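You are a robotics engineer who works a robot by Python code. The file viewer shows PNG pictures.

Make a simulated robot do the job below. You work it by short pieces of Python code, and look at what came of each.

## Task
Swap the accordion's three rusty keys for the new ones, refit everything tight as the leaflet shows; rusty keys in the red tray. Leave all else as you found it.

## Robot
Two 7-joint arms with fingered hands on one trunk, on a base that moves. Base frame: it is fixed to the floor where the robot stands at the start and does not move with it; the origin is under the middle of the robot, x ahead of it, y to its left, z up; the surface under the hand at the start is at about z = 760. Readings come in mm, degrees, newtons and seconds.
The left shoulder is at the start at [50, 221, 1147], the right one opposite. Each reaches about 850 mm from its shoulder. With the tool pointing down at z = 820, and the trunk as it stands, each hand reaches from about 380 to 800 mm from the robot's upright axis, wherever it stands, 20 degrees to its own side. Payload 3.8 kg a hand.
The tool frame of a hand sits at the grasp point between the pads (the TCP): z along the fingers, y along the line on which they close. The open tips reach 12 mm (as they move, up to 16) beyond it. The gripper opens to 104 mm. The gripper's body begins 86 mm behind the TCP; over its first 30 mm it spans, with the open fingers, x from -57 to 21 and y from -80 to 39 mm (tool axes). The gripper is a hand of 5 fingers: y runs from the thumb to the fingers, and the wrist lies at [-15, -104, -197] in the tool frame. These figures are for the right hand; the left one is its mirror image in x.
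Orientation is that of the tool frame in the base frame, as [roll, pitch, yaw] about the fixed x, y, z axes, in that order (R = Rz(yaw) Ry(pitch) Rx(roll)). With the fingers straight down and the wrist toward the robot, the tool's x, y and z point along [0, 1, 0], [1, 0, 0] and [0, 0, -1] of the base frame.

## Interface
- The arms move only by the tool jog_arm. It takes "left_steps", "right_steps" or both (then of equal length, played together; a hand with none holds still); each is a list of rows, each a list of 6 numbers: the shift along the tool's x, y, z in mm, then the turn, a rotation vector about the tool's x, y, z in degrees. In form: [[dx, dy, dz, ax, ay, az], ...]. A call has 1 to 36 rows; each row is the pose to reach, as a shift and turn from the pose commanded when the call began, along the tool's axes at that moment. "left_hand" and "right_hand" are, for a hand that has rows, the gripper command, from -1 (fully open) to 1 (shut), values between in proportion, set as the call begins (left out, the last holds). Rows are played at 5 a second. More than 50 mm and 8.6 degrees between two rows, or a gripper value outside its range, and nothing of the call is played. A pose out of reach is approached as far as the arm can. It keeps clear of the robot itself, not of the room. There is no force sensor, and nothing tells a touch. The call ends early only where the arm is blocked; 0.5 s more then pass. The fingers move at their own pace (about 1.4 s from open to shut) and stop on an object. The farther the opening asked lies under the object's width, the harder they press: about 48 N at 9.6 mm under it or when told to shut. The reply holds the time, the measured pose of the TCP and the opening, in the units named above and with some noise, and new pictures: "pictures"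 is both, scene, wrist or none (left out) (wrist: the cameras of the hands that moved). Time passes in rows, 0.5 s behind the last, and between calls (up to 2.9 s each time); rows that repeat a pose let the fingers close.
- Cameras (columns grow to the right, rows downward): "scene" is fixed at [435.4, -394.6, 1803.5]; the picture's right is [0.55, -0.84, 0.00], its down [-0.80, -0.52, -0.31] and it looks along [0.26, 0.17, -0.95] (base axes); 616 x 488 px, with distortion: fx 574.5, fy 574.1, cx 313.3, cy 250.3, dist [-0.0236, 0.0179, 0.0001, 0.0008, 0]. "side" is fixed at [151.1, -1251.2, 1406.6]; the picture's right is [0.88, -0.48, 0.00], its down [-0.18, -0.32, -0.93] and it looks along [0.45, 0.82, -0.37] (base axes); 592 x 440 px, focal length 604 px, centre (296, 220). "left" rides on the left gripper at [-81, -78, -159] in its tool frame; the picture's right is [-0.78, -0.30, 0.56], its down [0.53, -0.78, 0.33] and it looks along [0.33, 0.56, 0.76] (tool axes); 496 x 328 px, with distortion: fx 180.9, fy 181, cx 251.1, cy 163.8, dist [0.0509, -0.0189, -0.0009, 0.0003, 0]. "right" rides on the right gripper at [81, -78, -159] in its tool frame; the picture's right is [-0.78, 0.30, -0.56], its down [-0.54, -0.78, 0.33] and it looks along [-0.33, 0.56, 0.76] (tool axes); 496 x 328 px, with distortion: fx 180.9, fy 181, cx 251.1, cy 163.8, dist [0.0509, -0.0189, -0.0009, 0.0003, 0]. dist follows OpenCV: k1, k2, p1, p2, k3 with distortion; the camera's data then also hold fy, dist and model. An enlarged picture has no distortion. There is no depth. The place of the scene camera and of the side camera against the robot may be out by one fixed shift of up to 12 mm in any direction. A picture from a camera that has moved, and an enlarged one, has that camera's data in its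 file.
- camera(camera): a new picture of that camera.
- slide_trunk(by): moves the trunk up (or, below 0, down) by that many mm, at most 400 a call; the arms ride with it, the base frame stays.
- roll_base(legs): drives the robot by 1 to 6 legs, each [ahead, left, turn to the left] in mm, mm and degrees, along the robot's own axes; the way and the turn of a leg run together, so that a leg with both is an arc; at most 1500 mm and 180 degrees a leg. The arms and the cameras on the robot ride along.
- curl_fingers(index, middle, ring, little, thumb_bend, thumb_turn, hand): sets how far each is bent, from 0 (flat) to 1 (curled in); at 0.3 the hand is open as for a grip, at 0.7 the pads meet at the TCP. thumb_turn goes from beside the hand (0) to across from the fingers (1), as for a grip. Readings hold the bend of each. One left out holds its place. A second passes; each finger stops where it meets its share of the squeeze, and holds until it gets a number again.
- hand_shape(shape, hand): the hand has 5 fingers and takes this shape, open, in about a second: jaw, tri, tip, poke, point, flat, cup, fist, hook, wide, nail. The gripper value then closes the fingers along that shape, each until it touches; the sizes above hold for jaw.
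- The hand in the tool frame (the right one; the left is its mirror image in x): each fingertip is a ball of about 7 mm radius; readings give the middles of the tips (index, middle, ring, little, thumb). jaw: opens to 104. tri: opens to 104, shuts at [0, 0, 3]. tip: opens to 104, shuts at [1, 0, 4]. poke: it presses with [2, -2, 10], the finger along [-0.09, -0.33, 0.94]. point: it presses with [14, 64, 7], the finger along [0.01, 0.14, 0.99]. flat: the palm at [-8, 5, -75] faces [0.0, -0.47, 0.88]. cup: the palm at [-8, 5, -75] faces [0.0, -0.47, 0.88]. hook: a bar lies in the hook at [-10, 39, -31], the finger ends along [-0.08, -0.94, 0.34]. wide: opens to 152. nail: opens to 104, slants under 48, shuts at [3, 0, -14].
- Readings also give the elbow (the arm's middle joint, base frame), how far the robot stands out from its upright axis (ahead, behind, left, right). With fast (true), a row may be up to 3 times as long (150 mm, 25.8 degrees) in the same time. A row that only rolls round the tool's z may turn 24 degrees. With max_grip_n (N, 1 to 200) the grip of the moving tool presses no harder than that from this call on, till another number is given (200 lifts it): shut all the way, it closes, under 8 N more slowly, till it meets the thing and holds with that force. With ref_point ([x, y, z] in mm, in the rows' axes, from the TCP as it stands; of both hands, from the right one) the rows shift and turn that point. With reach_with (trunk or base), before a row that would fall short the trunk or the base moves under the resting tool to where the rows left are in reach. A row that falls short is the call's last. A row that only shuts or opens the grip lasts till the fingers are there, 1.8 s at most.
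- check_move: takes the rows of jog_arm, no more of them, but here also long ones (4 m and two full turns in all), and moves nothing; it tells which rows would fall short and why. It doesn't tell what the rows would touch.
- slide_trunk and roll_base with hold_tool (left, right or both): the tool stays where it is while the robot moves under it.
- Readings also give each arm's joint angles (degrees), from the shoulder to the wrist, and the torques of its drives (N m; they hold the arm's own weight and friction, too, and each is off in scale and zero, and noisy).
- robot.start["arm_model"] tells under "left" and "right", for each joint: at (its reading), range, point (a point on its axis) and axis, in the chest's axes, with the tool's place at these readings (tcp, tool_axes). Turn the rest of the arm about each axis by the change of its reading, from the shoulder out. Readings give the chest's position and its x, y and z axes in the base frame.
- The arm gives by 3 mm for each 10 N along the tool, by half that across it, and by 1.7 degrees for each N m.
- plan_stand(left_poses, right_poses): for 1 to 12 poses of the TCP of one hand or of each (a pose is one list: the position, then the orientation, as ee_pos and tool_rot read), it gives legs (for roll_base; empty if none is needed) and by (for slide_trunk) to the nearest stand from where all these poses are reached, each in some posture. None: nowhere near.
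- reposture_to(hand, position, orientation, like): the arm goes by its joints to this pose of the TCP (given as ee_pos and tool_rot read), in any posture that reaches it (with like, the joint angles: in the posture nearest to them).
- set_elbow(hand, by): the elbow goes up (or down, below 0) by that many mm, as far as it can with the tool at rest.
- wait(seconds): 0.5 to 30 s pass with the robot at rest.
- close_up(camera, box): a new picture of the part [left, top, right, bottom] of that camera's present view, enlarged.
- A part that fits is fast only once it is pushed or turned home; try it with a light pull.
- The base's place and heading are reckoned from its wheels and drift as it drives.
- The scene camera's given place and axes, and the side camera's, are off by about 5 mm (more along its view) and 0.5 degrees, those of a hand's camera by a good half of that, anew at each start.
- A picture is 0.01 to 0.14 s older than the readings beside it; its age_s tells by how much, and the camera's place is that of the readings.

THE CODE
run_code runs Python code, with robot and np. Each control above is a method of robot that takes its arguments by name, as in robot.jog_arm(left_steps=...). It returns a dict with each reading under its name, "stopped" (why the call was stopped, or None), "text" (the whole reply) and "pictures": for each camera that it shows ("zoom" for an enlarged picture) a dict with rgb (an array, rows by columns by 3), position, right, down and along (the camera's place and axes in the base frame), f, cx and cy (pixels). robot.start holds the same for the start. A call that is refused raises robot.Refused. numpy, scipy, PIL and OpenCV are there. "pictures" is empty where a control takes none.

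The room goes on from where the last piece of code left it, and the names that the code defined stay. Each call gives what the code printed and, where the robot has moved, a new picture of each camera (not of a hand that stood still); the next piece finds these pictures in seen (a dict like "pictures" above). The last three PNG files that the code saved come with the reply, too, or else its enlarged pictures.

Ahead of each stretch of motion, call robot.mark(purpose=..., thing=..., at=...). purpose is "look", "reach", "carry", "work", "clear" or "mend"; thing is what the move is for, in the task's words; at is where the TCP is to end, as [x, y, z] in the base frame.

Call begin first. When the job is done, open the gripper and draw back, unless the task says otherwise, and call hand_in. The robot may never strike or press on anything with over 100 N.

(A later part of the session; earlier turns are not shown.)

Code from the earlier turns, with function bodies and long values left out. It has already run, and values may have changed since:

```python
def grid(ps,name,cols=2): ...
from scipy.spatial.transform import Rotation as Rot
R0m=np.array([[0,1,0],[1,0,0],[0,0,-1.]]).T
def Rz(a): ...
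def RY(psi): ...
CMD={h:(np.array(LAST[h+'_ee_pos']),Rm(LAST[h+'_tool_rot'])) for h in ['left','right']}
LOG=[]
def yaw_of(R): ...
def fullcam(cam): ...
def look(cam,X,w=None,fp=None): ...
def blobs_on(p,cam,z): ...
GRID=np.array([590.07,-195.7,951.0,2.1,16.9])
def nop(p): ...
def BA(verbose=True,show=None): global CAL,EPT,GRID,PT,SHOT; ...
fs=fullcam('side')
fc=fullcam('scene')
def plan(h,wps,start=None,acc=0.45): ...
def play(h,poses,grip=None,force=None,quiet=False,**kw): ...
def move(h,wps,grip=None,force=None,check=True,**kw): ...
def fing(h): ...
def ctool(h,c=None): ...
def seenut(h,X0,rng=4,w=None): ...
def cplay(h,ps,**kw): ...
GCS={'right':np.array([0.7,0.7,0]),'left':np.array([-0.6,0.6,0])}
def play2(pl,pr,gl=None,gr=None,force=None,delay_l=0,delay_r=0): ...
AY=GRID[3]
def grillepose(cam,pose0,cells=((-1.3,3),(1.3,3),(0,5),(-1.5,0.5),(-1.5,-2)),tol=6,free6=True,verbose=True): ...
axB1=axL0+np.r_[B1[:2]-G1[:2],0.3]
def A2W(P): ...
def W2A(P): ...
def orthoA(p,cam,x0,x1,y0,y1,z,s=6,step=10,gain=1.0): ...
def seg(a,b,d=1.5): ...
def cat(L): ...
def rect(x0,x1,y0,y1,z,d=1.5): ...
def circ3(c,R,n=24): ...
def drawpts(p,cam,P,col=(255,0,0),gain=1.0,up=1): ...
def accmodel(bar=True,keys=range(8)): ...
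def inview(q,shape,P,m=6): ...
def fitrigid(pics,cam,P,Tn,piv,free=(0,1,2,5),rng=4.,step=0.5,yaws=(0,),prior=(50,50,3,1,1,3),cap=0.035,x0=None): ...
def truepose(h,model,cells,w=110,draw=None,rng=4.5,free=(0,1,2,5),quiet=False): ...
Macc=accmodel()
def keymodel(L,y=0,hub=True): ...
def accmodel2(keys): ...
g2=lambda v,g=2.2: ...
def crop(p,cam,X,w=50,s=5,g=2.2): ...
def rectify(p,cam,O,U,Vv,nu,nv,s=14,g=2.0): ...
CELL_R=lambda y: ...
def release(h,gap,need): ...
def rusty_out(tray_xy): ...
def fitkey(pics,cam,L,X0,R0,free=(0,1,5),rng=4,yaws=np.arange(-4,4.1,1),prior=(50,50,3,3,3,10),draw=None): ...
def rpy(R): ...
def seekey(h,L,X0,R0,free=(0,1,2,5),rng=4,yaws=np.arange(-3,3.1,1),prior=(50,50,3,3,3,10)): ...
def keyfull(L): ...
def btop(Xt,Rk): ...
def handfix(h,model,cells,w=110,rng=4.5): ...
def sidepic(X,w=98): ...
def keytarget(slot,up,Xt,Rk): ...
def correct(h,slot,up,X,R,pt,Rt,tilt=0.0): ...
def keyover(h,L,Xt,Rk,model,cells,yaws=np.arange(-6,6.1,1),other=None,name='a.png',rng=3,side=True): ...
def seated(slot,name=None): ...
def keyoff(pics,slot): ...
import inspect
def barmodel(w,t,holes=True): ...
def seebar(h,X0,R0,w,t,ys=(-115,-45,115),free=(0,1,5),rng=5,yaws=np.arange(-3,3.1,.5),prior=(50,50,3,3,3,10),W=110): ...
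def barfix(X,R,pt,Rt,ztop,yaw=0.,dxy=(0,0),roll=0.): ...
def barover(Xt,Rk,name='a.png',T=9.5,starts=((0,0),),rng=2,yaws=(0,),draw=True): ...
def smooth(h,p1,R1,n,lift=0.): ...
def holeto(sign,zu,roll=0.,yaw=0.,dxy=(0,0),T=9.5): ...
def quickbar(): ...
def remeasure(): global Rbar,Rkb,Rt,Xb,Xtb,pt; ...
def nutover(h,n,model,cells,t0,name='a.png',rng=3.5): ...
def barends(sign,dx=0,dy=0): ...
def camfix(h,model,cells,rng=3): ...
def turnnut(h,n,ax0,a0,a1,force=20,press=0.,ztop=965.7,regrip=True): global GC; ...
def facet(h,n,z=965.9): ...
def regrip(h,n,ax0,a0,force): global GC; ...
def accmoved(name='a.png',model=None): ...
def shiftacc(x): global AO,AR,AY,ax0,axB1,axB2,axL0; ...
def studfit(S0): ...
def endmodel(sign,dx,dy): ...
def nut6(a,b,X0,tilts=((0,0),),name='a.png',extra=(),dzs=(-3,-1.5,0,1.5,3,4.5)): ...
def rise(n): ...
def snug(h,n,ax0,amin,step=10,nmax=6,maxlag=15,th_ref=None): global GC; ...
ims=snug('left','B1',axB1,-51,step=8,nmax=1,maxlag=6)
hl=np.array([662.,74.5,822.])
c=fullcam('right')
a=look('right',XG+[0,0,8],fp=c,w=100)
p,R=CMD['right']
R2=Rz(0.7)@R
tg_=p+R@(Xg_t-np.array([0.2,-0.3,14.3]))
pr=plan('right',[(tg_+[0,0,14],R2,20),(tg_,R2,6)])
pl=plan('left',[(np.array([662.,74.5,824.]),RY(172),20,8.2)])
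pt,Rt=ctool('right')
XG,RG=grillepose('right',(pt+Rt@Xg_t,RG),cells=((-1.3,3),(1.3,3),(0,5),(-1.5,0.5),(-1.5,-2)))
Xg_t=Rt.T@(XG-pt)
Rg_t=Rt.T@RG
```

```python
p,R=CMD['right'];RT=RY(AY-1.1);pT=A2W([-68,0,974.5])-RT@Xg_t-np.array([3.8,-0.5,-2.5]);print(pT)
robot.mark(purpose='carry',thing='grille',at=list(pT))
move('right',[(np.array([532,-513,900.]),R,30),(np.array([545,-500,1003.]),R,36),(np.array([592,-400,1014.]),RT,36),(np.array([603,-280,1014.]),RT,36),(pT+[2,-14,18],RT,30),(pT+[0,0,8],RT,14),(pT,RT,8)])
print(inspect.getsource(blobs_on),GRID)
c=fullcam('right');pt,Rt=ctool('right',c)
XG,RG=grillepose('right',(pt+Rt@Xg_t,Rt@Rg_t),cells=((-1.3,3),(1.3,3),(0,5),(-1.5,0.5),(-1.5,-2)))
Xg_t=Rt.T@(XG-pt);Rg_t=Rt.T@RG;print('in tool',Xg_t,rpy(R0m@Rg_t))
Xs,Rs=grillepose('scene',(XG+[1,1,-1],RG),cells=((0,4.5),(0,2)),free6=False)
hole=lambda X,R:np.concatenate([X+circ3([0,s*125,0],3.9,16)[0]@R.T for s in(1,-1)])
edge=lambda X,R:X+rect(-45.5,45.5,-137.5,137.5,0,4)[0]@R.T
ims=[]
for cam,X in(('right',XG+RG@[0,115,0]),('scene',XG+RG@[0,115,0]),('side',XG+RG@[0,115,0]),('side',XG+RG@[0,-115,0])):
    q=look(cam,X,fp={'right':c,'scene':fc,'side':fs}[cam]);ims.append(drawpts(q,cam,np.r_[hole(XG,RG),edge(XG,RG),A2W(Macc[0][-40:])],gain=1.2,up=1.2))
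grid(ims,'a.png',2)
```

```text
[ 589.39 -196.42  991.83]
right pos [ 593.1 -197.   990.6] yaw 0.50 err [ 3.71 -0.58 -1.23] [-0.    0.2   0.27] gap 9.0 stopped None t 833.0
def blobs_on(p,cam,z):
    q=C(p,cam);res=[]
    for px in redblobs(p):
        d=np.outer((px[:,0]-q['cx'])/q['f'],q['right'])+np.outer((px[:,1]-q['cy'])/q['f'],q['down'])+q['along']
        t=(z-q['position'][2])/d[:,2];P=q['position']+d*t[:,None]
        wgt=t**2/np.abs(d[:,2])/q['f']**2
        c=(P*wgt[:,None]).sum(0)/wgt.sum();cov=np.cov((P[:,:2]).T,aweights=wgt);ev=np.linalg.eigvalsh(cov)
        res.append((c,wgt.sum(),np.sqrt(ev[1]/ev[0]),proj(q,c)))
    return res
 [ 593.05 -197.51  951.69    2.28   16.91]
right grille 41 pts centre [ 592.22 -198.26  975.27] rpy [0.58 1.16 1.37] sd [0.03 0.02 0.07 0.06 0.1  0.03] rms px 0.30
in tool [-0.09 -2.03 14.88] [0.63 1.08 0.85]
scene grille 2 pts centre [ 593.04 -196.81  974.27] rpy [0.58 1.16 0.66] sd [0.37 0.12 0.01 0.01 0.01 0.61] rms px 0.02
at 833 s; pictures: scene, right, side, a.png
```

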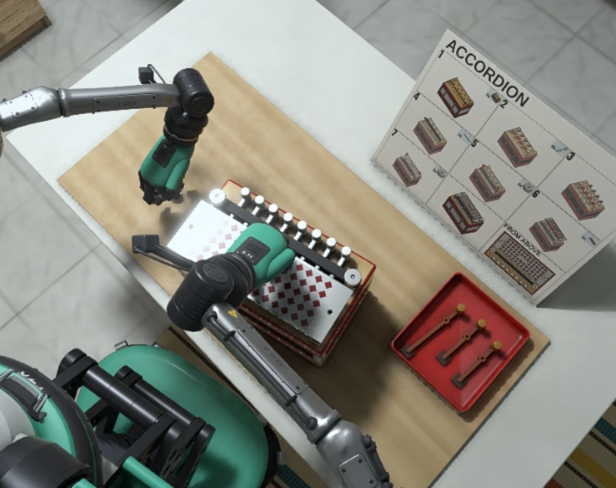

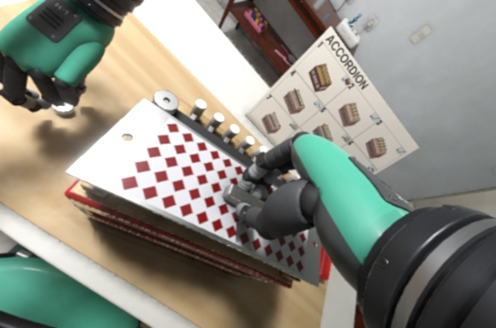

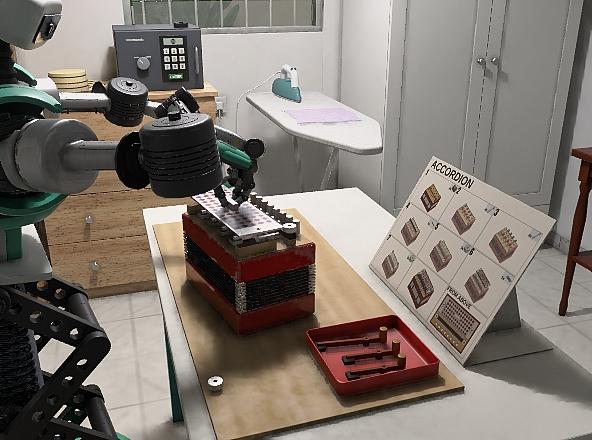

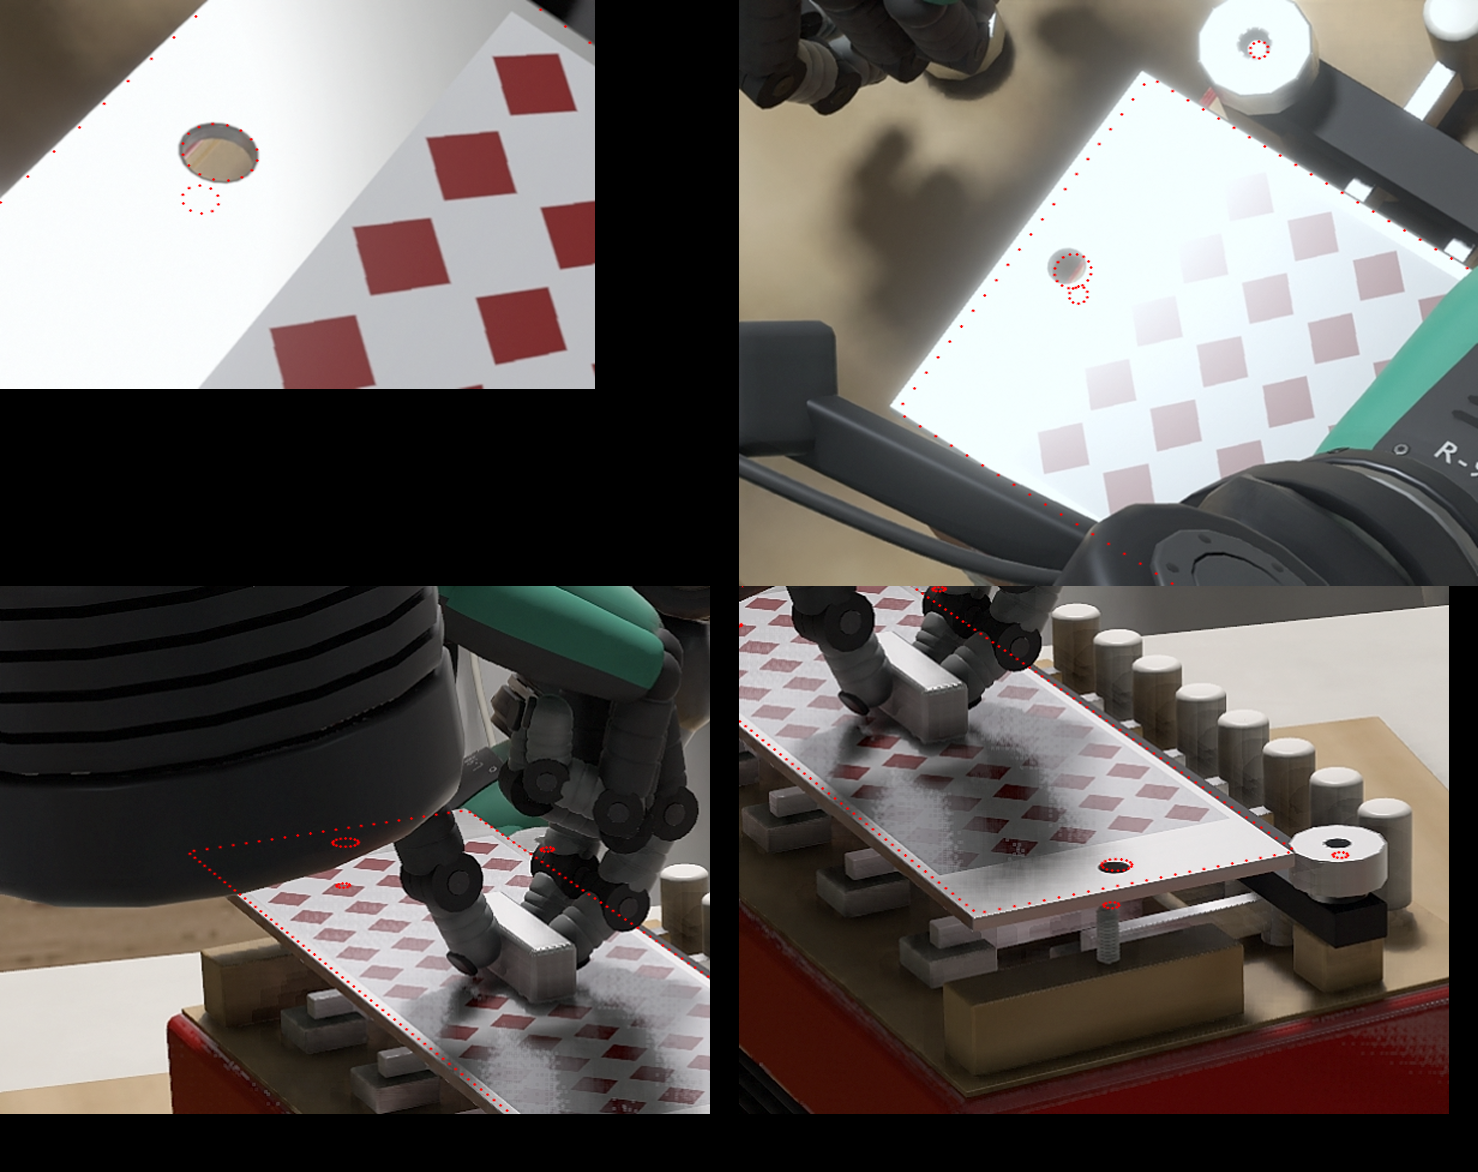

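```python
SG={1:A2W([-68,125,962.6])+[-0.4,-0.05,0],-1:A2W([-68,-125,962.6])+[-0.8,-0.2,0]}
GP,GT=cat([rect(-45.5,45.5,-137.5,137.5,0,2)]+[circ3([0,s*125,0],4.0,60) for s in(1,-1)])
def grilleover(name='a.png'):
    global XG,RG,Xg_t,Rg_t,pt,Rt
    c=fullcam('right');pt,Rt=ctool('right',c)
    X0,R0=grillepose('right',(pt+Rt@Xg_t,Rt@Rg_t),cells=((-1.3,3),(1.3,3),(0,5),(-1.5,0.5),(-1.5,-2)),verbose=False)
    Xg_t=Rt.T@(X0-pt);Rg_t=Rt.T@R0
    ps=[]
    for y in(112,-112):
        q=look('scene',X0+R0@[0,y,0],fp=fc,w=102);q['cam']='scene';ps.append(q)
    ps.append(sidepic(X0+R0@[0,-115,0]));res=[]
    for dz in(0,-1.5,-3):
        Xs=X0+[0,0,dz]
        x,s,fn,Rr=fitrigid(ps,'id',Xs+GP@R0.T,GT@R0.T,Xs.copy(),free=(0,1,2,3,4,5),rng=2.5,yaws=(-.5,0,.5),prior=(50,50,10,.6,.6,5));res.append((s,Xs+x[:3],Rr@R0))
    s,XG,RG=max(res,key=lambda r:r[0])
    H={k:XG+RG@[0,k*125,-3] for k in(1,-1)}
    print('grille',XG,'rpy',rpy(RG),'score %.2f'%s,'| holes off studs L',H[1]-SG[1],'R',H[-1]-SG[-1],'| in tool',Xg_t,rpy(R0m@Rg_t))
    q=look('right',X0+R0@[0,120,0],fp=c);ims=[drawpts(p,p['cam'],np.concatenate([XG+GP[::2]@RG.T]+[SG[k]+circ3([0,0,0],2,10)[0] for k in SG]),gain=1.1) for p in ps]+[q['rgb']]
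    grid(ims,name,2);return H
H=grilleover()
```

```text
grille [ 592.23 -196.84  975.  ] rpy [1.2  0.56 1.44] score 0.76 | holes off studs L [ 1.31  0.32 12.02] R [2.13 0.54 6.78] | in tool [-0.09 -2.03 14.87] [0.64 1.07 0.86]
at 833 s; pictures: a.png
```

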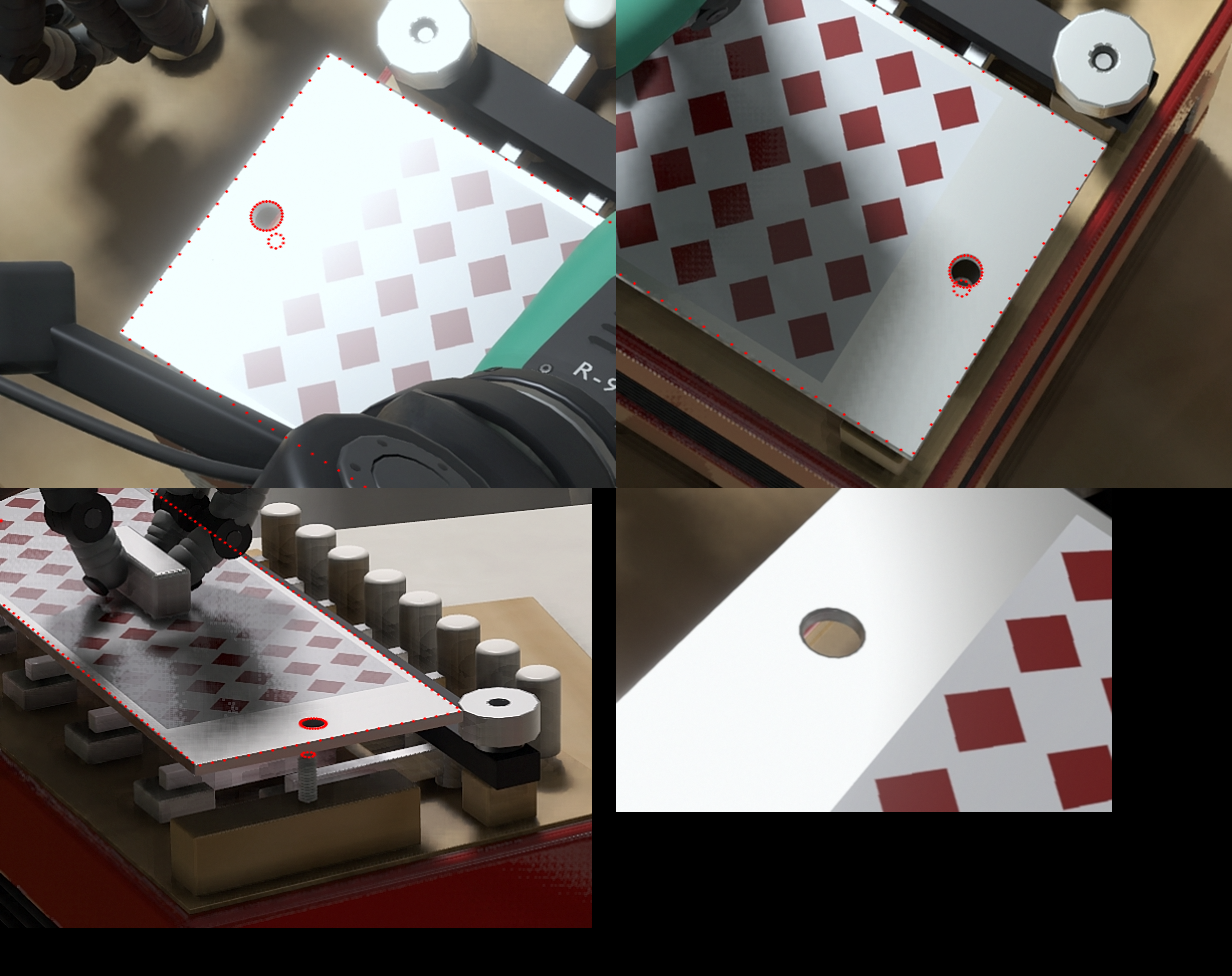

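```python
def grillefix(H,dz,roll=0.,gain=1.):
    dl,dr=H[1]-SG[1],H[-1]-SG[-1];sh=-(dl+dr)/2*gain;yw=np.degrees((dl[0]-dr[0])/250)*gain
    dR=Rz(yw)@Rot.from_rotvec(RG[:,0]*np.radians(roll)).as_matrix();p,R=CMD['right'];off=R@Xg_t
    return p+off-dR@off+[sh[0],sh[1],dz],dR@R
p2,R2=grillefix(H,-6.0,roll=-0.6)
robot.mark(purpose='carry',thing='grille',at=list(p2))
cplay('right',smooth('right',p2,R2,4))
H=grilleover()
```

```text
right pos [ 591.4 -198.5  984.3] yaw -0.20 err [ 3.74 -1.8  -1.52] [-0.1   0.21 -0.25] gap 8.9 stopped None t 833.8
grille [ 590.15 -197.14  969.51] rpy [0.48 0.66 0.58] score 0.74 | holes off studs L [1.08 0.04 4.96] R [-1.8   0.15  2.86] | in tool [-0.03 -1.97 14.87] [0.54 1.24 0.55]
at 834 s; pictures: scene, right, side, a.png
```

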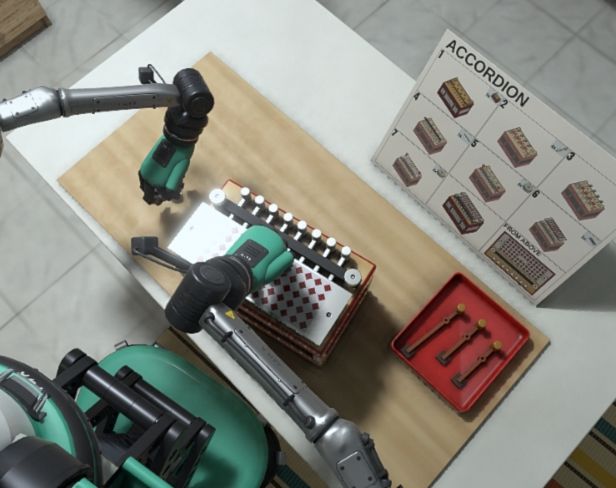

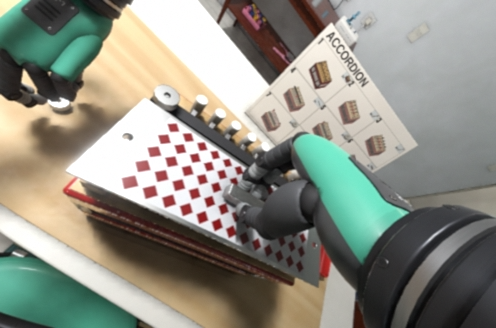

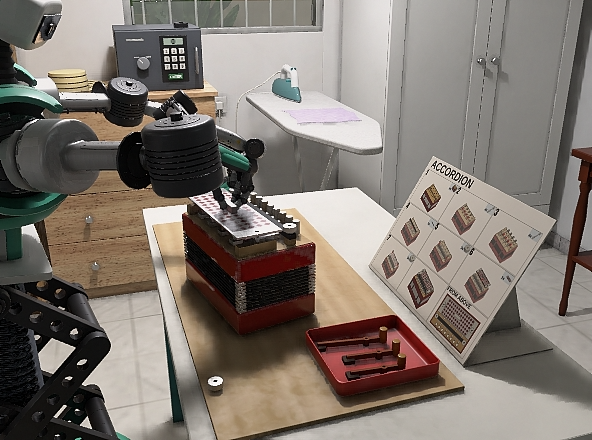

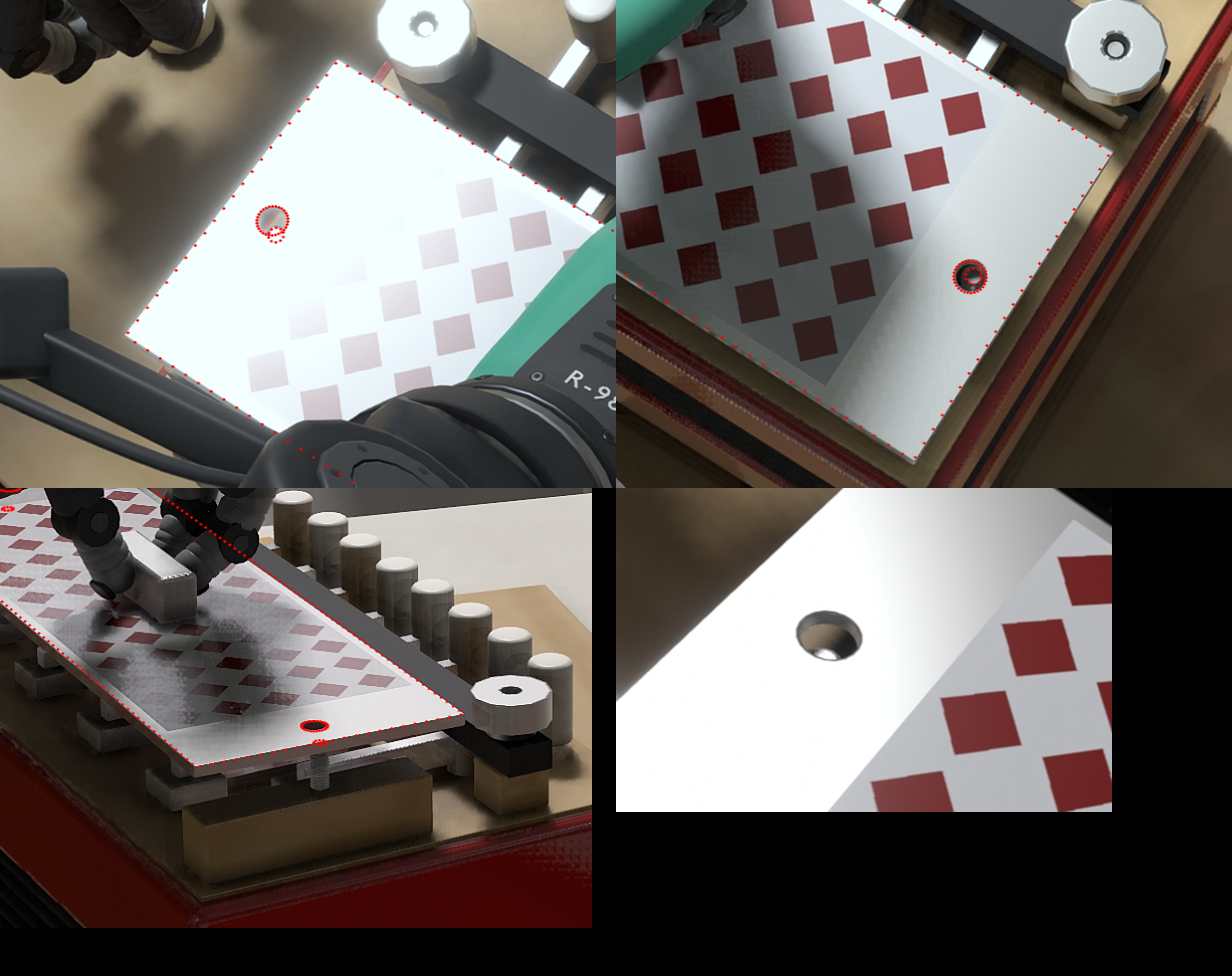

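```python
p2,R2=grillefix(H,-2.2,roll=-0.1,gain=0.9)
cplay('right',smooth('right',p2,R2,3))
H=grilleover()
```

```text
right pos [ 591.6 -198.4  982.3] yaw 0.30 err [ 3.62 -1.66 -1.32] [-0.1   0.21 -0.34] gap 8.9 stopped None t 834.5
grille [ 590.38 -197.29  967.01] rpy [0.45 0.64 0.99] score 0.77 | holes off studs L [ 0.42 -0.13  2.39] R [-0.67  0.    0.43] | in tool [-0.01 -1.97 14.87] [0.6  1.27 0.48]
at 835 s; pictures: scene, side, a.png
```

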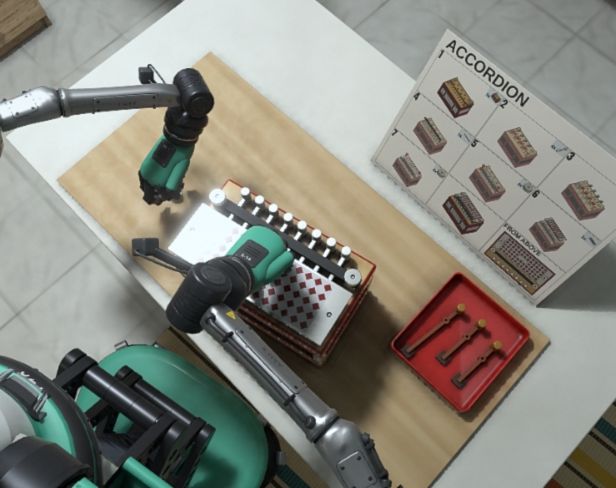

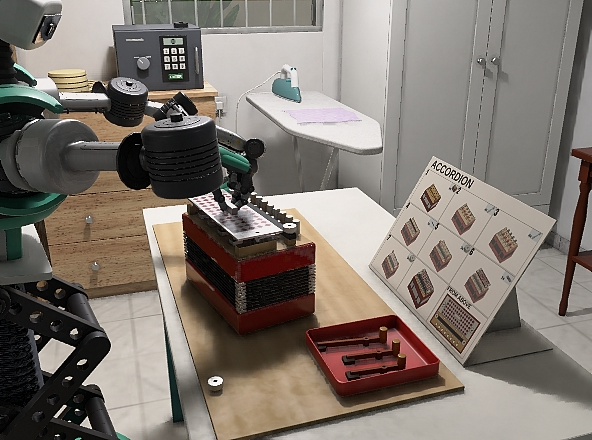

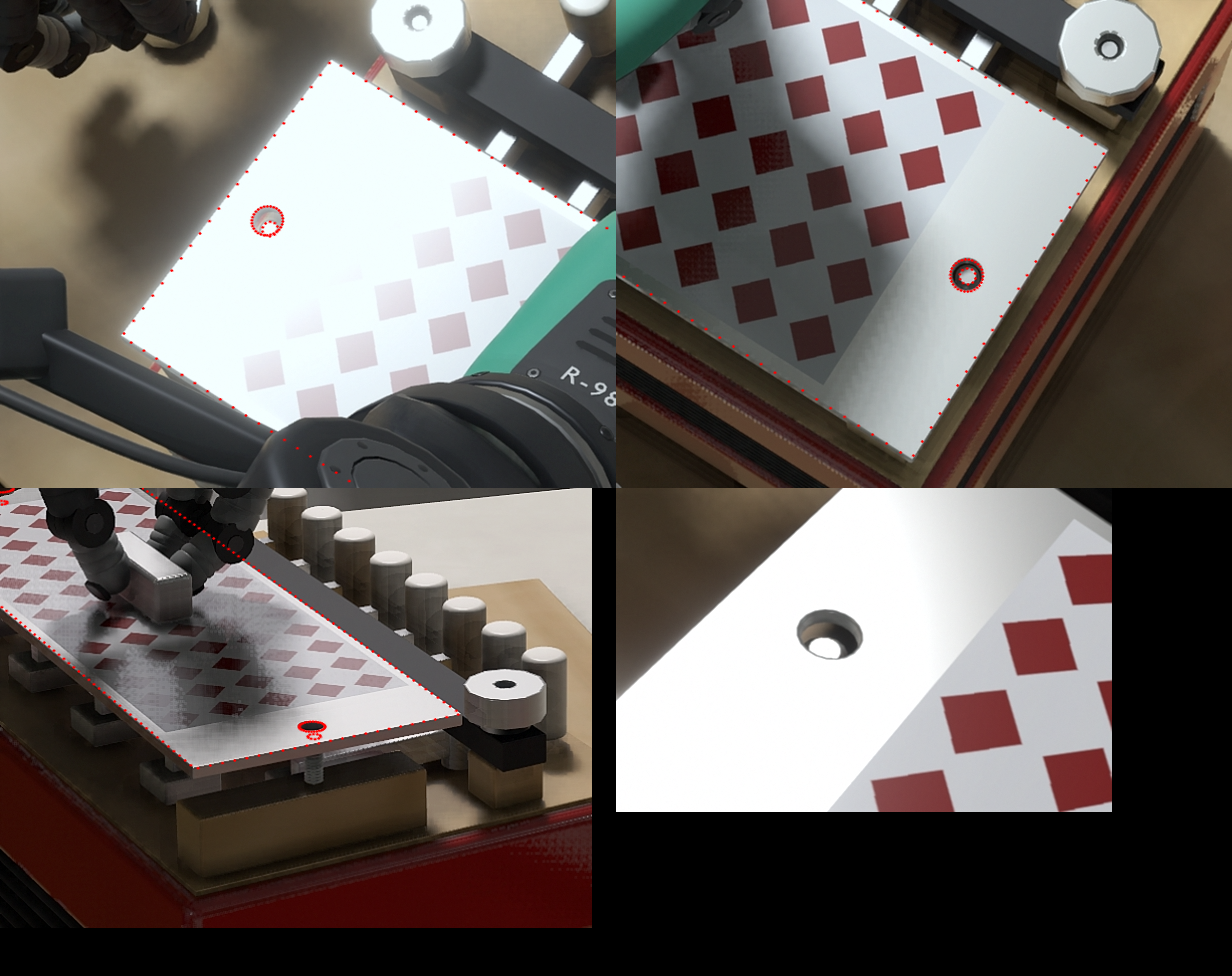

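```python
p2,R2=grillefix(H,-1.0,gain=0.8)
robot.mark(purpose='work',thing='grille',at=list(p2+[0,0,-15]))
move('right',[(p2,R2,2),(p2+[0,0,-6],R2,2.5)])
H=grilleover()
```

```text
right pos [ 591.  -197.1  975. ] yaw 0.80 err [ 2.92 -0.42 -1.62] [-0.    0.11 -0.04] gap 8.9 stopped None t 836.2
grille [ 590.31 -197.33  959.64] rpy [0.5  0.48 1.52] score 0.76 | holes off studs L [-0.8  -0.19 -4.86] R [ 0.42 -0.01 -7.05] | in tool [ 0.01 -1.96 14.89] [0.65 1.31 0.49]
at 836 s; pictures: scene, right, side, a.png
```

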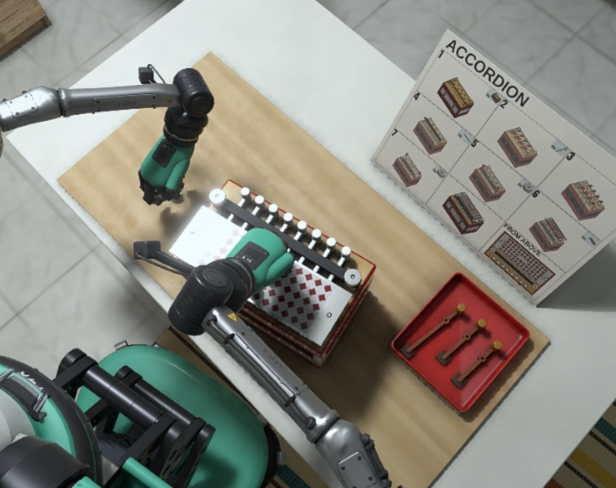

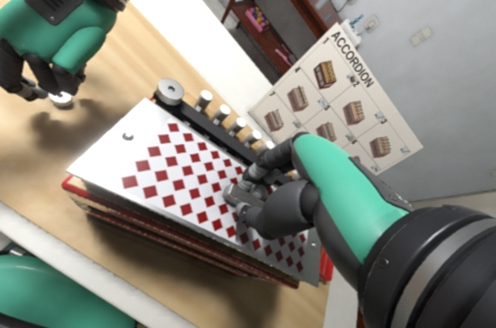

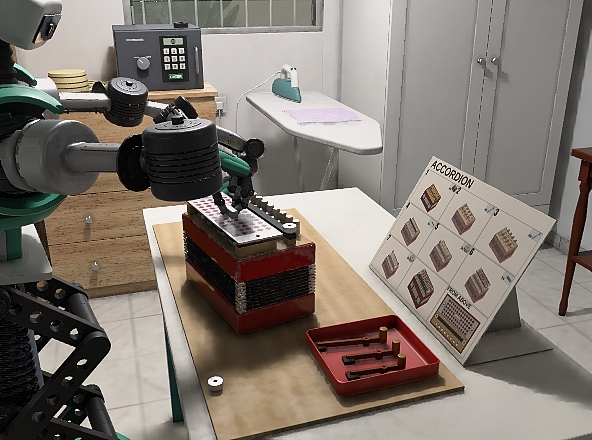

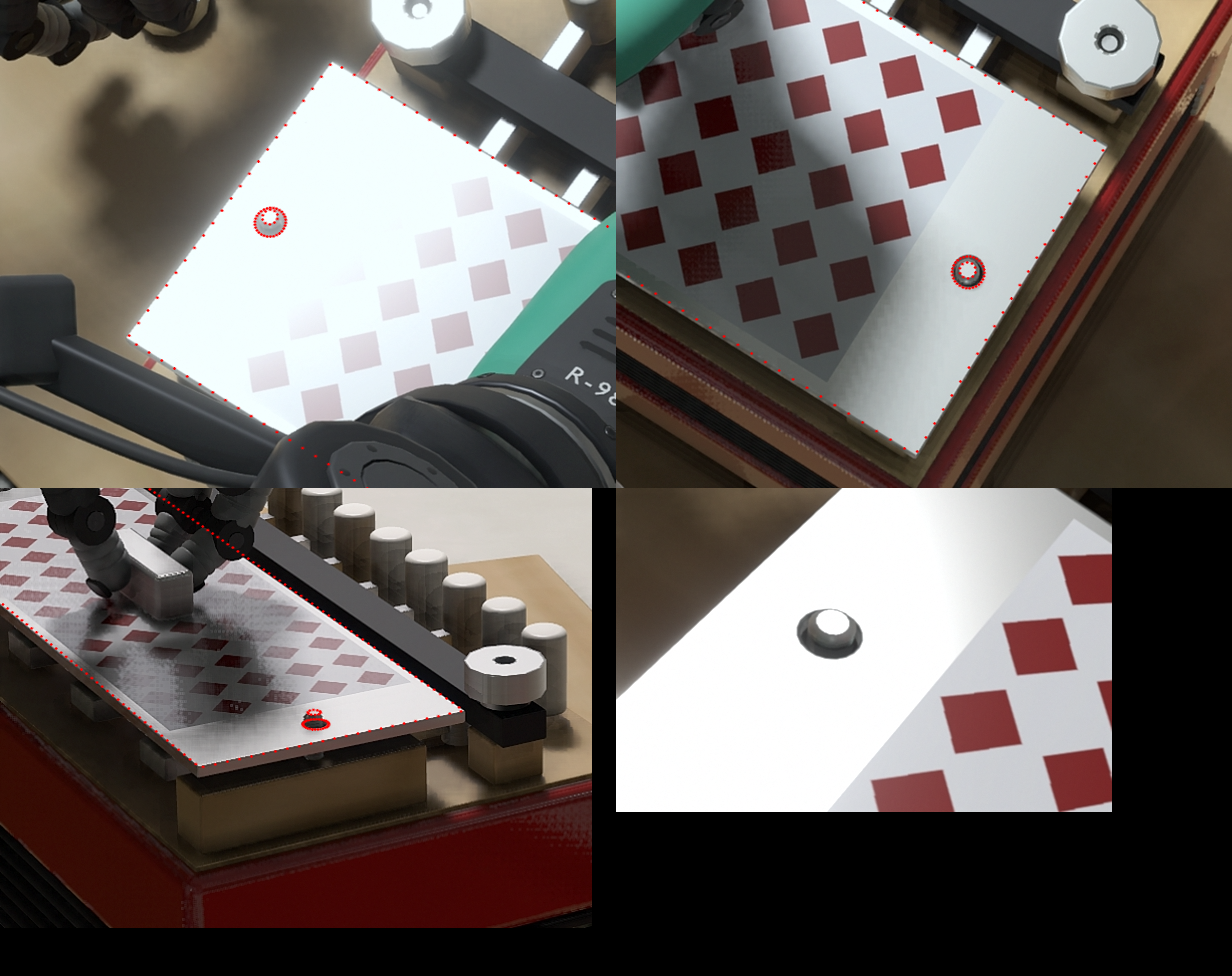

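```python
p,R=CMD['right'];R2=Rz(-0.15)@Rot.from_rotvec(RG[:,0]*np.radians(-0.4)).as_matrix()@R
move('right',[(p+[0.2,0,-9.0],R2,3)])
H=grilleover()
assert XG[2]<952.6
robot.mark(purpose='clear',thing='grille',at=list(p+[0,0,25]))
release('right',30,40)
```

```text
right pos [ 590.4 -197.2  967.6] yaw 0.90 err [ 2.12 -0.52 -0.02] [-0.2   0.02  0.21] gap 8.9 stopped None t 837.5
grille [ 590.58 -197.79  952.18] rpy [0.32 0.04 1.46] score 0.75 | holes off studs L [ -0.39  -0.65 -12.72] R [  0.6   -0.49 -14.12] | in tool [ 0.13 -1.72 14.78] [1.23 0.22 0.41]
released: tips apart 44.7 t 839.1
at 839 s; pictures: scene, right, side, a.png
```

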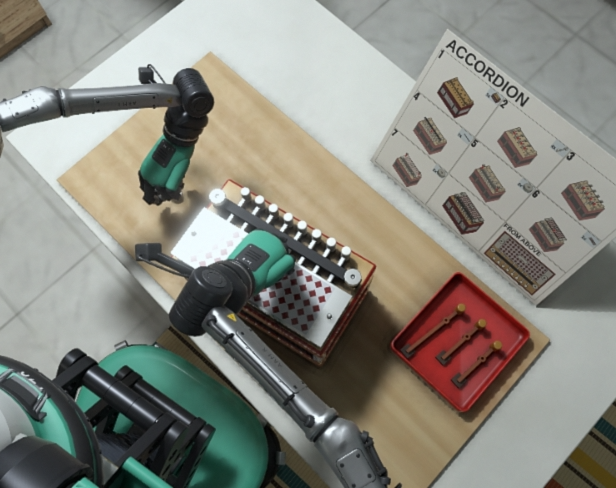

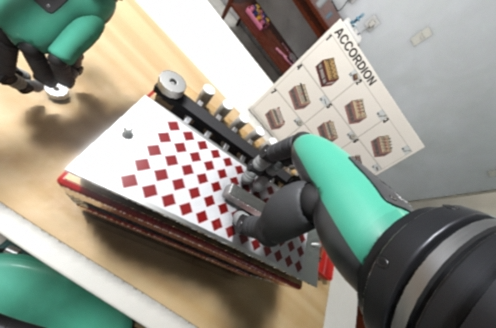

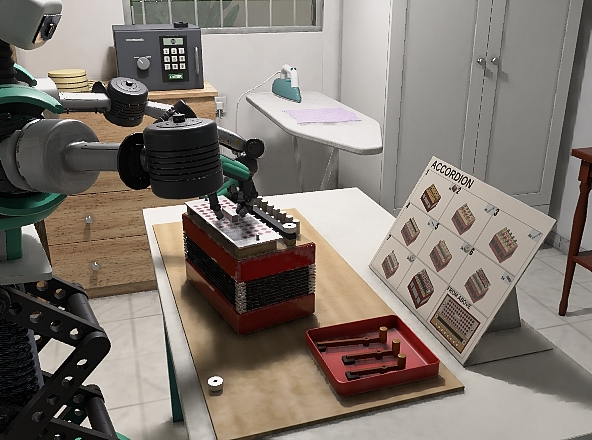

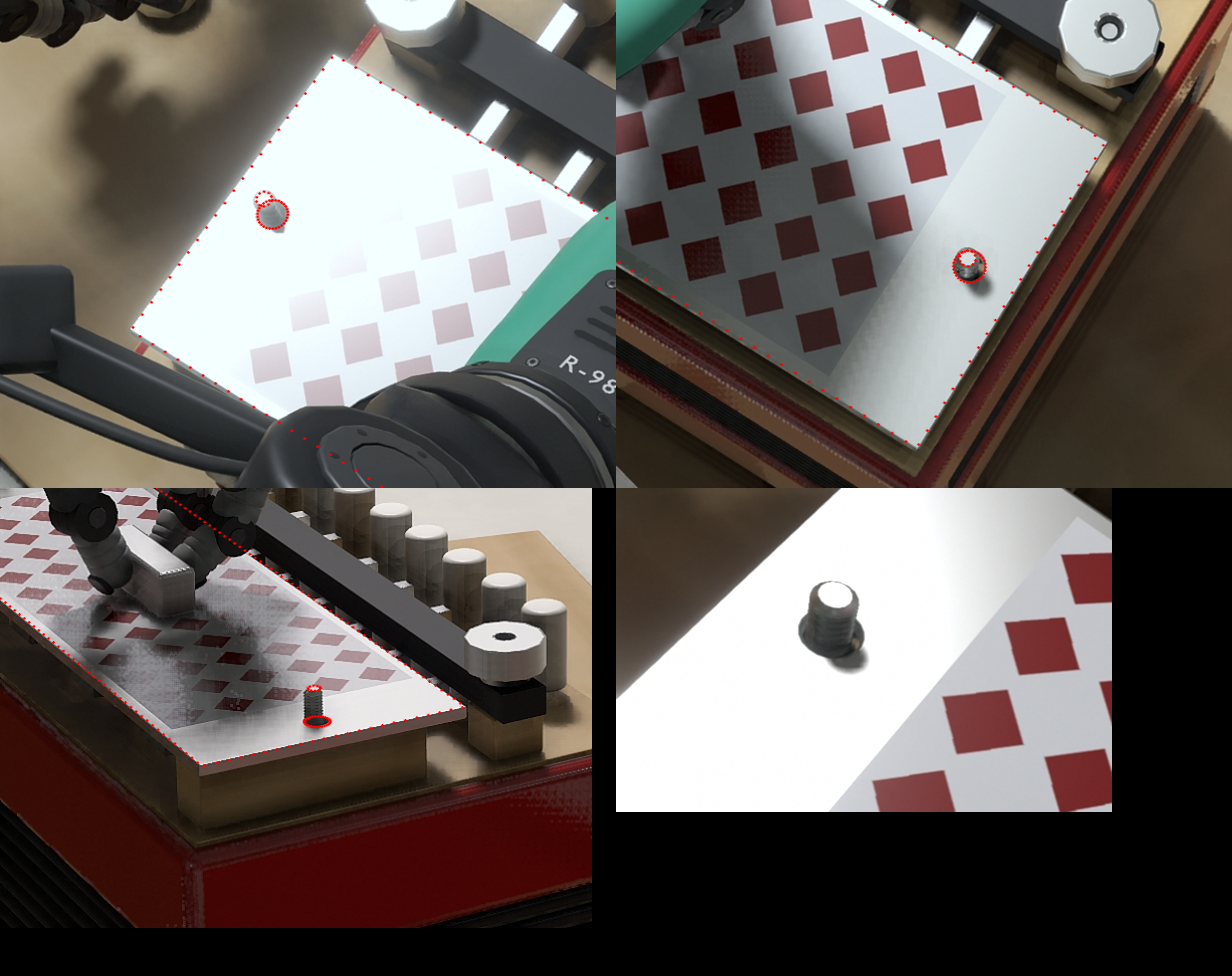

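```python
NL=seenut('left',np.r_[PT['pG1'][:2],782.0],rng=6)
p,R=CMD['left'];tl=p+R@(NL[2]-np.array(GCS['left'])-[0,0,-0.6])
pl=plan('left',[(tl+[0,0,10],R,12),(tl,R,5)])
pr_,Rr_=CMD['right']
pr=plan('right',[(pr_+[0,0,30],Rr_,16),(np.array([603,-280,1014.]),RY(15),42,8.2),(np.array([585,-400,1010.]),RY(40),42,8.2),(np.array([505,-468,930.]),RY(70),42,8.2),(np.array([442,-465,822.]),RY(100),36,8.2)])
robot.mark(purpose='reach',thing='grille nuts',at=list(tl))
play2(pl,pr,gr=None,delay_l=len(pr)-len(pl))
NL=seenut('left',NL[0],rng=3);print('rise B1',rise('B1'),'B2',rise('B2'))
grid([NL[3]],'a.png',1)
```

```text
nut [666.85  75.78 782.  ] facet 12.9 score 0.57 in tool [ 0.1   0.1  37.48]
left pos [664.   72.6 783.5] yaw 172.10 err [ 1.6  -1.14 -2.42] [-0.01 -0.1   0.1 ] gap 36.0 stopped None t 842.8
right pos [ 445.4 -466.3  822.9] yaw 100.30 err [ 3.4 -1.3  0.9] [-0.3  -0.05  0.3 ] gap 30.5 stopped None t 842.8
nut [665.45  74.34 782.  ] facet 12.9 score 0.51 in tool [-1.03  0.43  0.32]
rise B1 -0.01 B2 -0.17
at 843 s; pictures: scene, right, left, side, a.png
```

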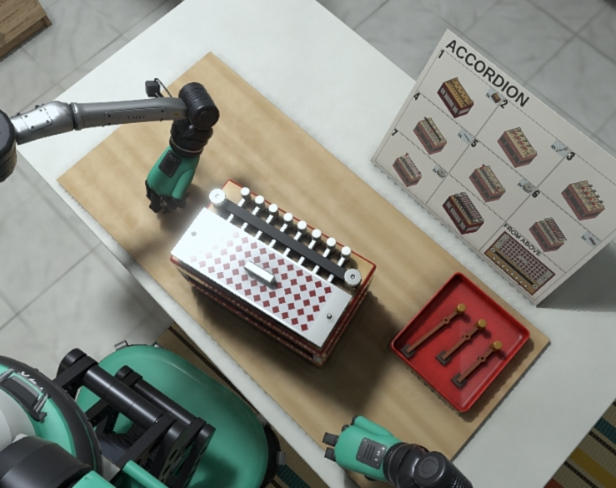

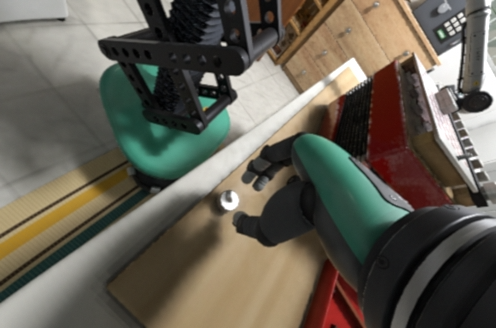

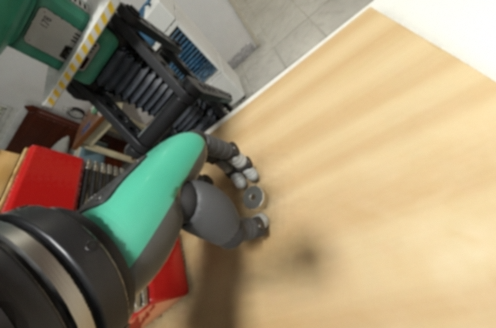

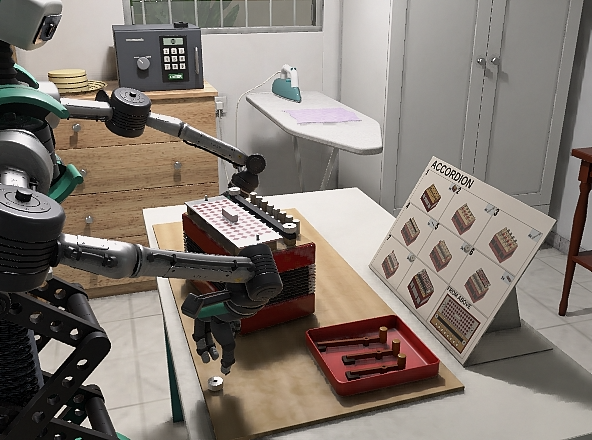

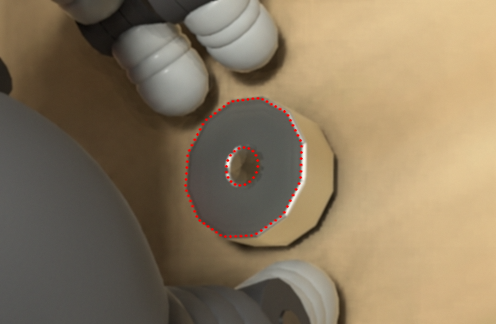

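```python
def dump(h,t0,t1):
    prev=None
    for r in LOG:
        if t0<=r['clock']<=t1 and r.get(h+'_shape')=='tri':
            k=[x for x in r.keys() if x.startswith(h) and ('rot' in x or 'pos' in x)]
            rot=r[h+'_tool_rot'];pos=r[h+'_ee_pos'];y=yaw_of(Rot.from_euler('xyz',rot,degrees=True).as_matrix())
            s=(round(y),r[h+'_finger_gap']<22)
            if s!=prev and pos[2]<975 and pos[2]>955: print('%.1f'%r['clock'],pos,'psi %.1f'%y,'gap',r[h+'_finger_gap'],'tau',r[h+'_joint torques'][4:])
            prev=s
print([k for k in LOG[-1].keys()])
dump('left',0,330);print('---');dump('left',720,820)
```

```text
['stopped', 'text', 'clock', 'left_ee_pos', 'left_tool_rot', 'left_finger_gap', 'left_shape', 'left_bend', 'left_fingertips', 'left_joint angles', 'left_joint torques', 'left_elbow', 'right_ee_pos', 'right_tool_rot', 'right_finger_gap', 'right_shape', 'right_bend', 'right_fingertips', 'right_joint angles', 'right_joint torques', 'right_elbow', "left joints allow a turn about the tool's z of", "right joints allow a turn about the tool's z of", 'trunk travel left (down, up)', 'robot x, y, heading', 'stands out', 'chest position', 'chest axes']
117.9 [588.2, -72.8, 966.2] psi -49.8 gap 41.0 tau [-0.29, -0.59, -0.04]
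119.9 [588.3, -72.8, 968.1] psi -49.8 gap 19.9 tau [-0.08, -0.59, -0.11]
123.8 [586.2, -72.6, 968.1] psi 70.1 gap 16.2 tau [-0.33, 0.44, 0.02]
127.3 [587.0, -74.4, 968.0] psi 168.2 gap 15.9 tau [0.46, 1.03, 0.08]
129.0 [586.6, -73.8, 968.8] psi 168.2 gap 42.6 tau [0.62, 0.6, -0.09]
132.7 [586.7, -73.4, 968.7] psi -52.0 gap 42.6 tau [-0.12, -0.58, -0.1]
134.4 [588.1, -72.3, 968.4] psi -52.0 gap 17.3 tau [-0.01, -0.88, -0.06]
141.9 [587.5, -73.5, 968.6] psi -150.0 gap 15.3 tau [1.18, 0.65, 0.02]
143.6 [587.9, -74.0, 970.1] psi -150.2 gap 42.0 tau [0.8, 0.24, -0.09]
147.8 [587.2, -73.8, 968.4] psi -52.3 gap 42.0 tau [-0.12, -0.6, -0.08]
149.7 [587.2, -72.5, 968.5] psi -52.0 gap 14.9 tau [-0.32, -0.41, -0.14]
157.3 [586.4, -72.5, 969.7] psi -150.0 gap 14.2 tau [1.19, -0.49, -0.16]
159.0 [587.7, -72.6, 969.5] psi -150.1 gap 42.8 tau [0.79, 0.27, -0.09]
163.3 [588.0, -72.6, 969.4] psi -52.2 gap 42.8 tau [-0.12, -0.41, -0.05]
164.8 [587.8, -73.0, 969.6] psi -51.9 gap 18.9 tau [-0.24, -0.6, -0.07]
172.3 [588.7, -73.0, 970.3] psi -150.2 gap 15.1 tau [1.41, 0.08, -0.03]
174.0 [587.0, -73.6, 969.8] psi -150.3 gap 42.0 tau [0.77, 0.27, -0.08]
178.3 [587.7, -72.6, 971.4] psi -52.2 gap 42.0 tau [-0.15, -0.6, -0.06]
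180.0 [586.6, -72.3, 969.8] psi -52.0 gap 16.2 tau [-0.12, -0.87, -0.07]
187.6 [586.5, -73.2, 971.5] psi -149.8 gap 15.8 tau [1.5, -0.36, -0.1]
189.3 [587.8, -74.4, 971.9] psi -149.9 gap 41.7 tau [0.78, 0.26, -0.08]
193.7 [587.2, -72.9, 972.5] psi -52.1 gap 41.7 tau [-0.25, -0.48, -0.05]
195.4 [586.6, -72.0, 970.9] psi -51.9 gap 16.0 tau [-0.05, -0.72, -0.08]
223.8 [656.1, -70.2, 968.4] psi -52.1 gap 17.3 tau [-0.02, -0.48, -0.05]
231.3 [655.0, -71.5, 969.6] psi -158.1 gap 11.7 tau [0.5, 1.34, 0.13]
233.4 [655.3, -71.1, 969.3] psi -158.0 gap 37.4 tau [0.72, 0.44, -0.1]
237.8 [655.7, -69.8, 969.8] psi -52.3 gap 37.4 tau [-0.02, -0.66, -0.09]
239.1 [655.9, -70.7, 968.0] psi -52.1 gap 21.0 tau [-0.25, -0.81, -0.05]
246.5 [655.5, -71.1, 968.7] psi -158.1 gap 17.7 tau [1.1, 0.4, -0.03]
249.5 [655.9, -72.3, 969.3] psi -158.1 gap 35.7 tau [0.74, 0.38, -0.08]
254.5 [654.8, -71.5, 967.7] psi -52.1 gap 35.7 tau [-0.1, -0.57, -0.05]
256.6 [655.1, -71.5, 967.5] psi -52.1 gap 16.2 tau [0.16, -0.65, -0.05]
264.2 [656.5, -72.5, 970.7] psi -151.7 gap 15.7 tau [1.03, 0.96, 0.11]
266.3 [654.9, -70.2, 970.7] psi -151.8 gap 36.1 tau [0.76, 0.37, -0.12]
271.5 [654.7, -68.6, 968.8] psi -52.1 gap 36.1 tau [-0.14, -0.56, -0.04]
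273.6 [654.8, -70.1, 969.0] psi -52.1 gap 18.7 tau [-0.34, -0.59, -0.08]
281.1 [656.3, -72.2, 970.6] psi -152.1 gap 13.8 tau [0.35, 1.4, 0.12]
283.2 [656.5, -70.0, 970.2] psi -152.0 gap 37.7 tau [0.76, 0.39, -0.11]
287.8 [655.7, -71.5, 971.1] psi -52.0 gap 37.7 tau [-0.14, -0.63, -0.06]
289.5 [655.7, -71.3, 970.9] psi -52.0 gap 18.1 tau [-0.24, -0.73, -0.09]
297.1 [656.1, -71.9, 971.9] psi -152.2 gap 14.3 tau [0.85, 0.3, -0.03]
298.8 [656.4, -71.5, 971.5] psi -152.3 gap 35.1 tau [0.77, 0.32, -0.09]
303.8 [655.3, -70.3, 971.1] psi -52.0 gap 35.1 tau [-0.11, -0.57, -0.04]
305.3 [655.4, -70.6, 970.7] psi -52.0 gap 16.9 tau [-0.1, -0.46, -0.06]
---
720.3 [655.2, -71.2, 974.1] psi 171.9 gap 16.9 tau [0.45, 0.75, -0.07]
722.7 [654.1, -71.4, 969.3] psi 171.9 gap 35.8 tau [0.49, 0.68, -0.08]
724.7 [656.0, -71.3, 972.2] psi -152.9 gap 35.8 tau [0.75, 0.44, -0.12]
726.4 [654.8, -70.7, 971.2] psi -152.9 gap 17.2 tau [0.89, 0.16, -0.13]
733.8 [655.5, -71.9, 970.5] psi -50.8 gap 17.5 tau [-0.78, -0.54, -0.29]
736.0 [654.7, -69.0, 969.9] psi -50.7 gap 36.4 tau [-0.15, -0.5, -0.06]
741.1 [656.2, -71.0, 970.4] psi -153.2 gap 36.4 tau [0.74, 0.42, -0.13]
743.3 [656.3, -71.2, 970.4] psi -153.3 gap 18.1 tau [1.24, 0.61, 0.01]
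750.7 [655.3, -71.3, 970.3] psi -51.0 gap 16.8 tau [-0.25, -0.68, -0.15]
752.4 [655.6, -71.4, 970.5] psi -50.9 gap 35.6 tau [-0.07, -0.6, -0.07]
756.9 [655.2, -71.9, 970.0] psi -153.1 gap 35.6 tau [0.71, 0.4, -0.13]
758.4 [655.5, -71.4, 970.2] psi -153.2 gap 17.2 tau [0.75, 0.25, -0.07]
766.0 [654.7, -71.8, 969.5] psi -51.1 gap 15.6 tau [-0.52, -0.3, -0.22]
767.5 [655.1, -70.3, 969.3] psi -51.0 gap 36.7 tau [-0.06, -0.61, -0.09]
772.6 [656.7, -71.6, 969.7] psi -152.7 gap 36.5 tau [0.73, 0.29, -0.12]
773.9 [656.5, -71.5, 969.5] psi -152.7 gap 20.5 tau [0.71, 0.21, -0.14]
781.4 [654.1, -70.7, 967.7] psi -51.4 gap 17.6 tau [-0.44, -0.3, -0.26]
783.6 [655.0, -69.5, 969.3] psi -50.9 gap 36.3 tau [-0.1, -0.6, -0.07]
788.7 [655.9, -71.3, 968.1] psi -153.1 gap 36.3 tau [0.74, 0.39, -0.13]
790.2 [655.7, -71.4, 967.8] psi -153.2 gap 19.1 tau [0.69, 0.4, -0.06]
797.9 [656.6, -69.7, 966.9] psi -51.1 gap 17.7 tau [-0.07, -0.9, -0.1]
800.0 [656.0, -69.6, 967.9] psi -50.9 gap 36.0 tau [-0.03, -0.58, -0.13]
804.6 [655.5, -71.6, 968.2] psi -153.1 gap 36.0 tau [0.72, 0.45, -0.13]
806.1 [655.6, -71.3, 967.9] psi -153.2 gap 16.6 tau [0.76, 0.36, -0.03]
811.2 [655.8, -72.1, 967.1] psi 39.8 gap 15.4 tau [0.09, 1.5, -0.26]
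812.0 [655.8, -72.2, 966.8] psi 29.8 gap 15.4 tau [0.12, 1.52, -0.38]
812.7 [655.6, -72.3, 966.9] psi 19.8 gap 15.4 tau [-0.33, 1.08, -0.3]
813.4 [655.4, -72.0, 966.8] psi 10.1 gap 15.5 tau [-0.33, 0.86, -0.27]
814.2 [655.3, -71.8, 967.0] psi -0.1 gap 15.0 tau [-0.42, 0.65, -0.31]
815.0 [654.7, -71.2, 967.6] psi -10.2 gap 14.6 tau [-0.17, 0.55, -0.37]
815.7 [655.1, -71.2, 967.6] psi -20.1 gap 15.0 tau [-0.16, 0.32, -0.39]
816.4 [653.4, -69.0, 968.7] psi -29.7 gap 15.0 tau [-0.06, 0.3, -0.42]
817.1 [653.6, -71.3, 967.4] psi -38.0 gap 14.6 tau [-0.39, 0.26, -0.46]
818.6 [656.6, -69.8, 966.8] psi -38.0 gap 36.0 tau [-0.24, -0.41, -0.08]
at 843 s; pictures: none, as the robot has not moved
```

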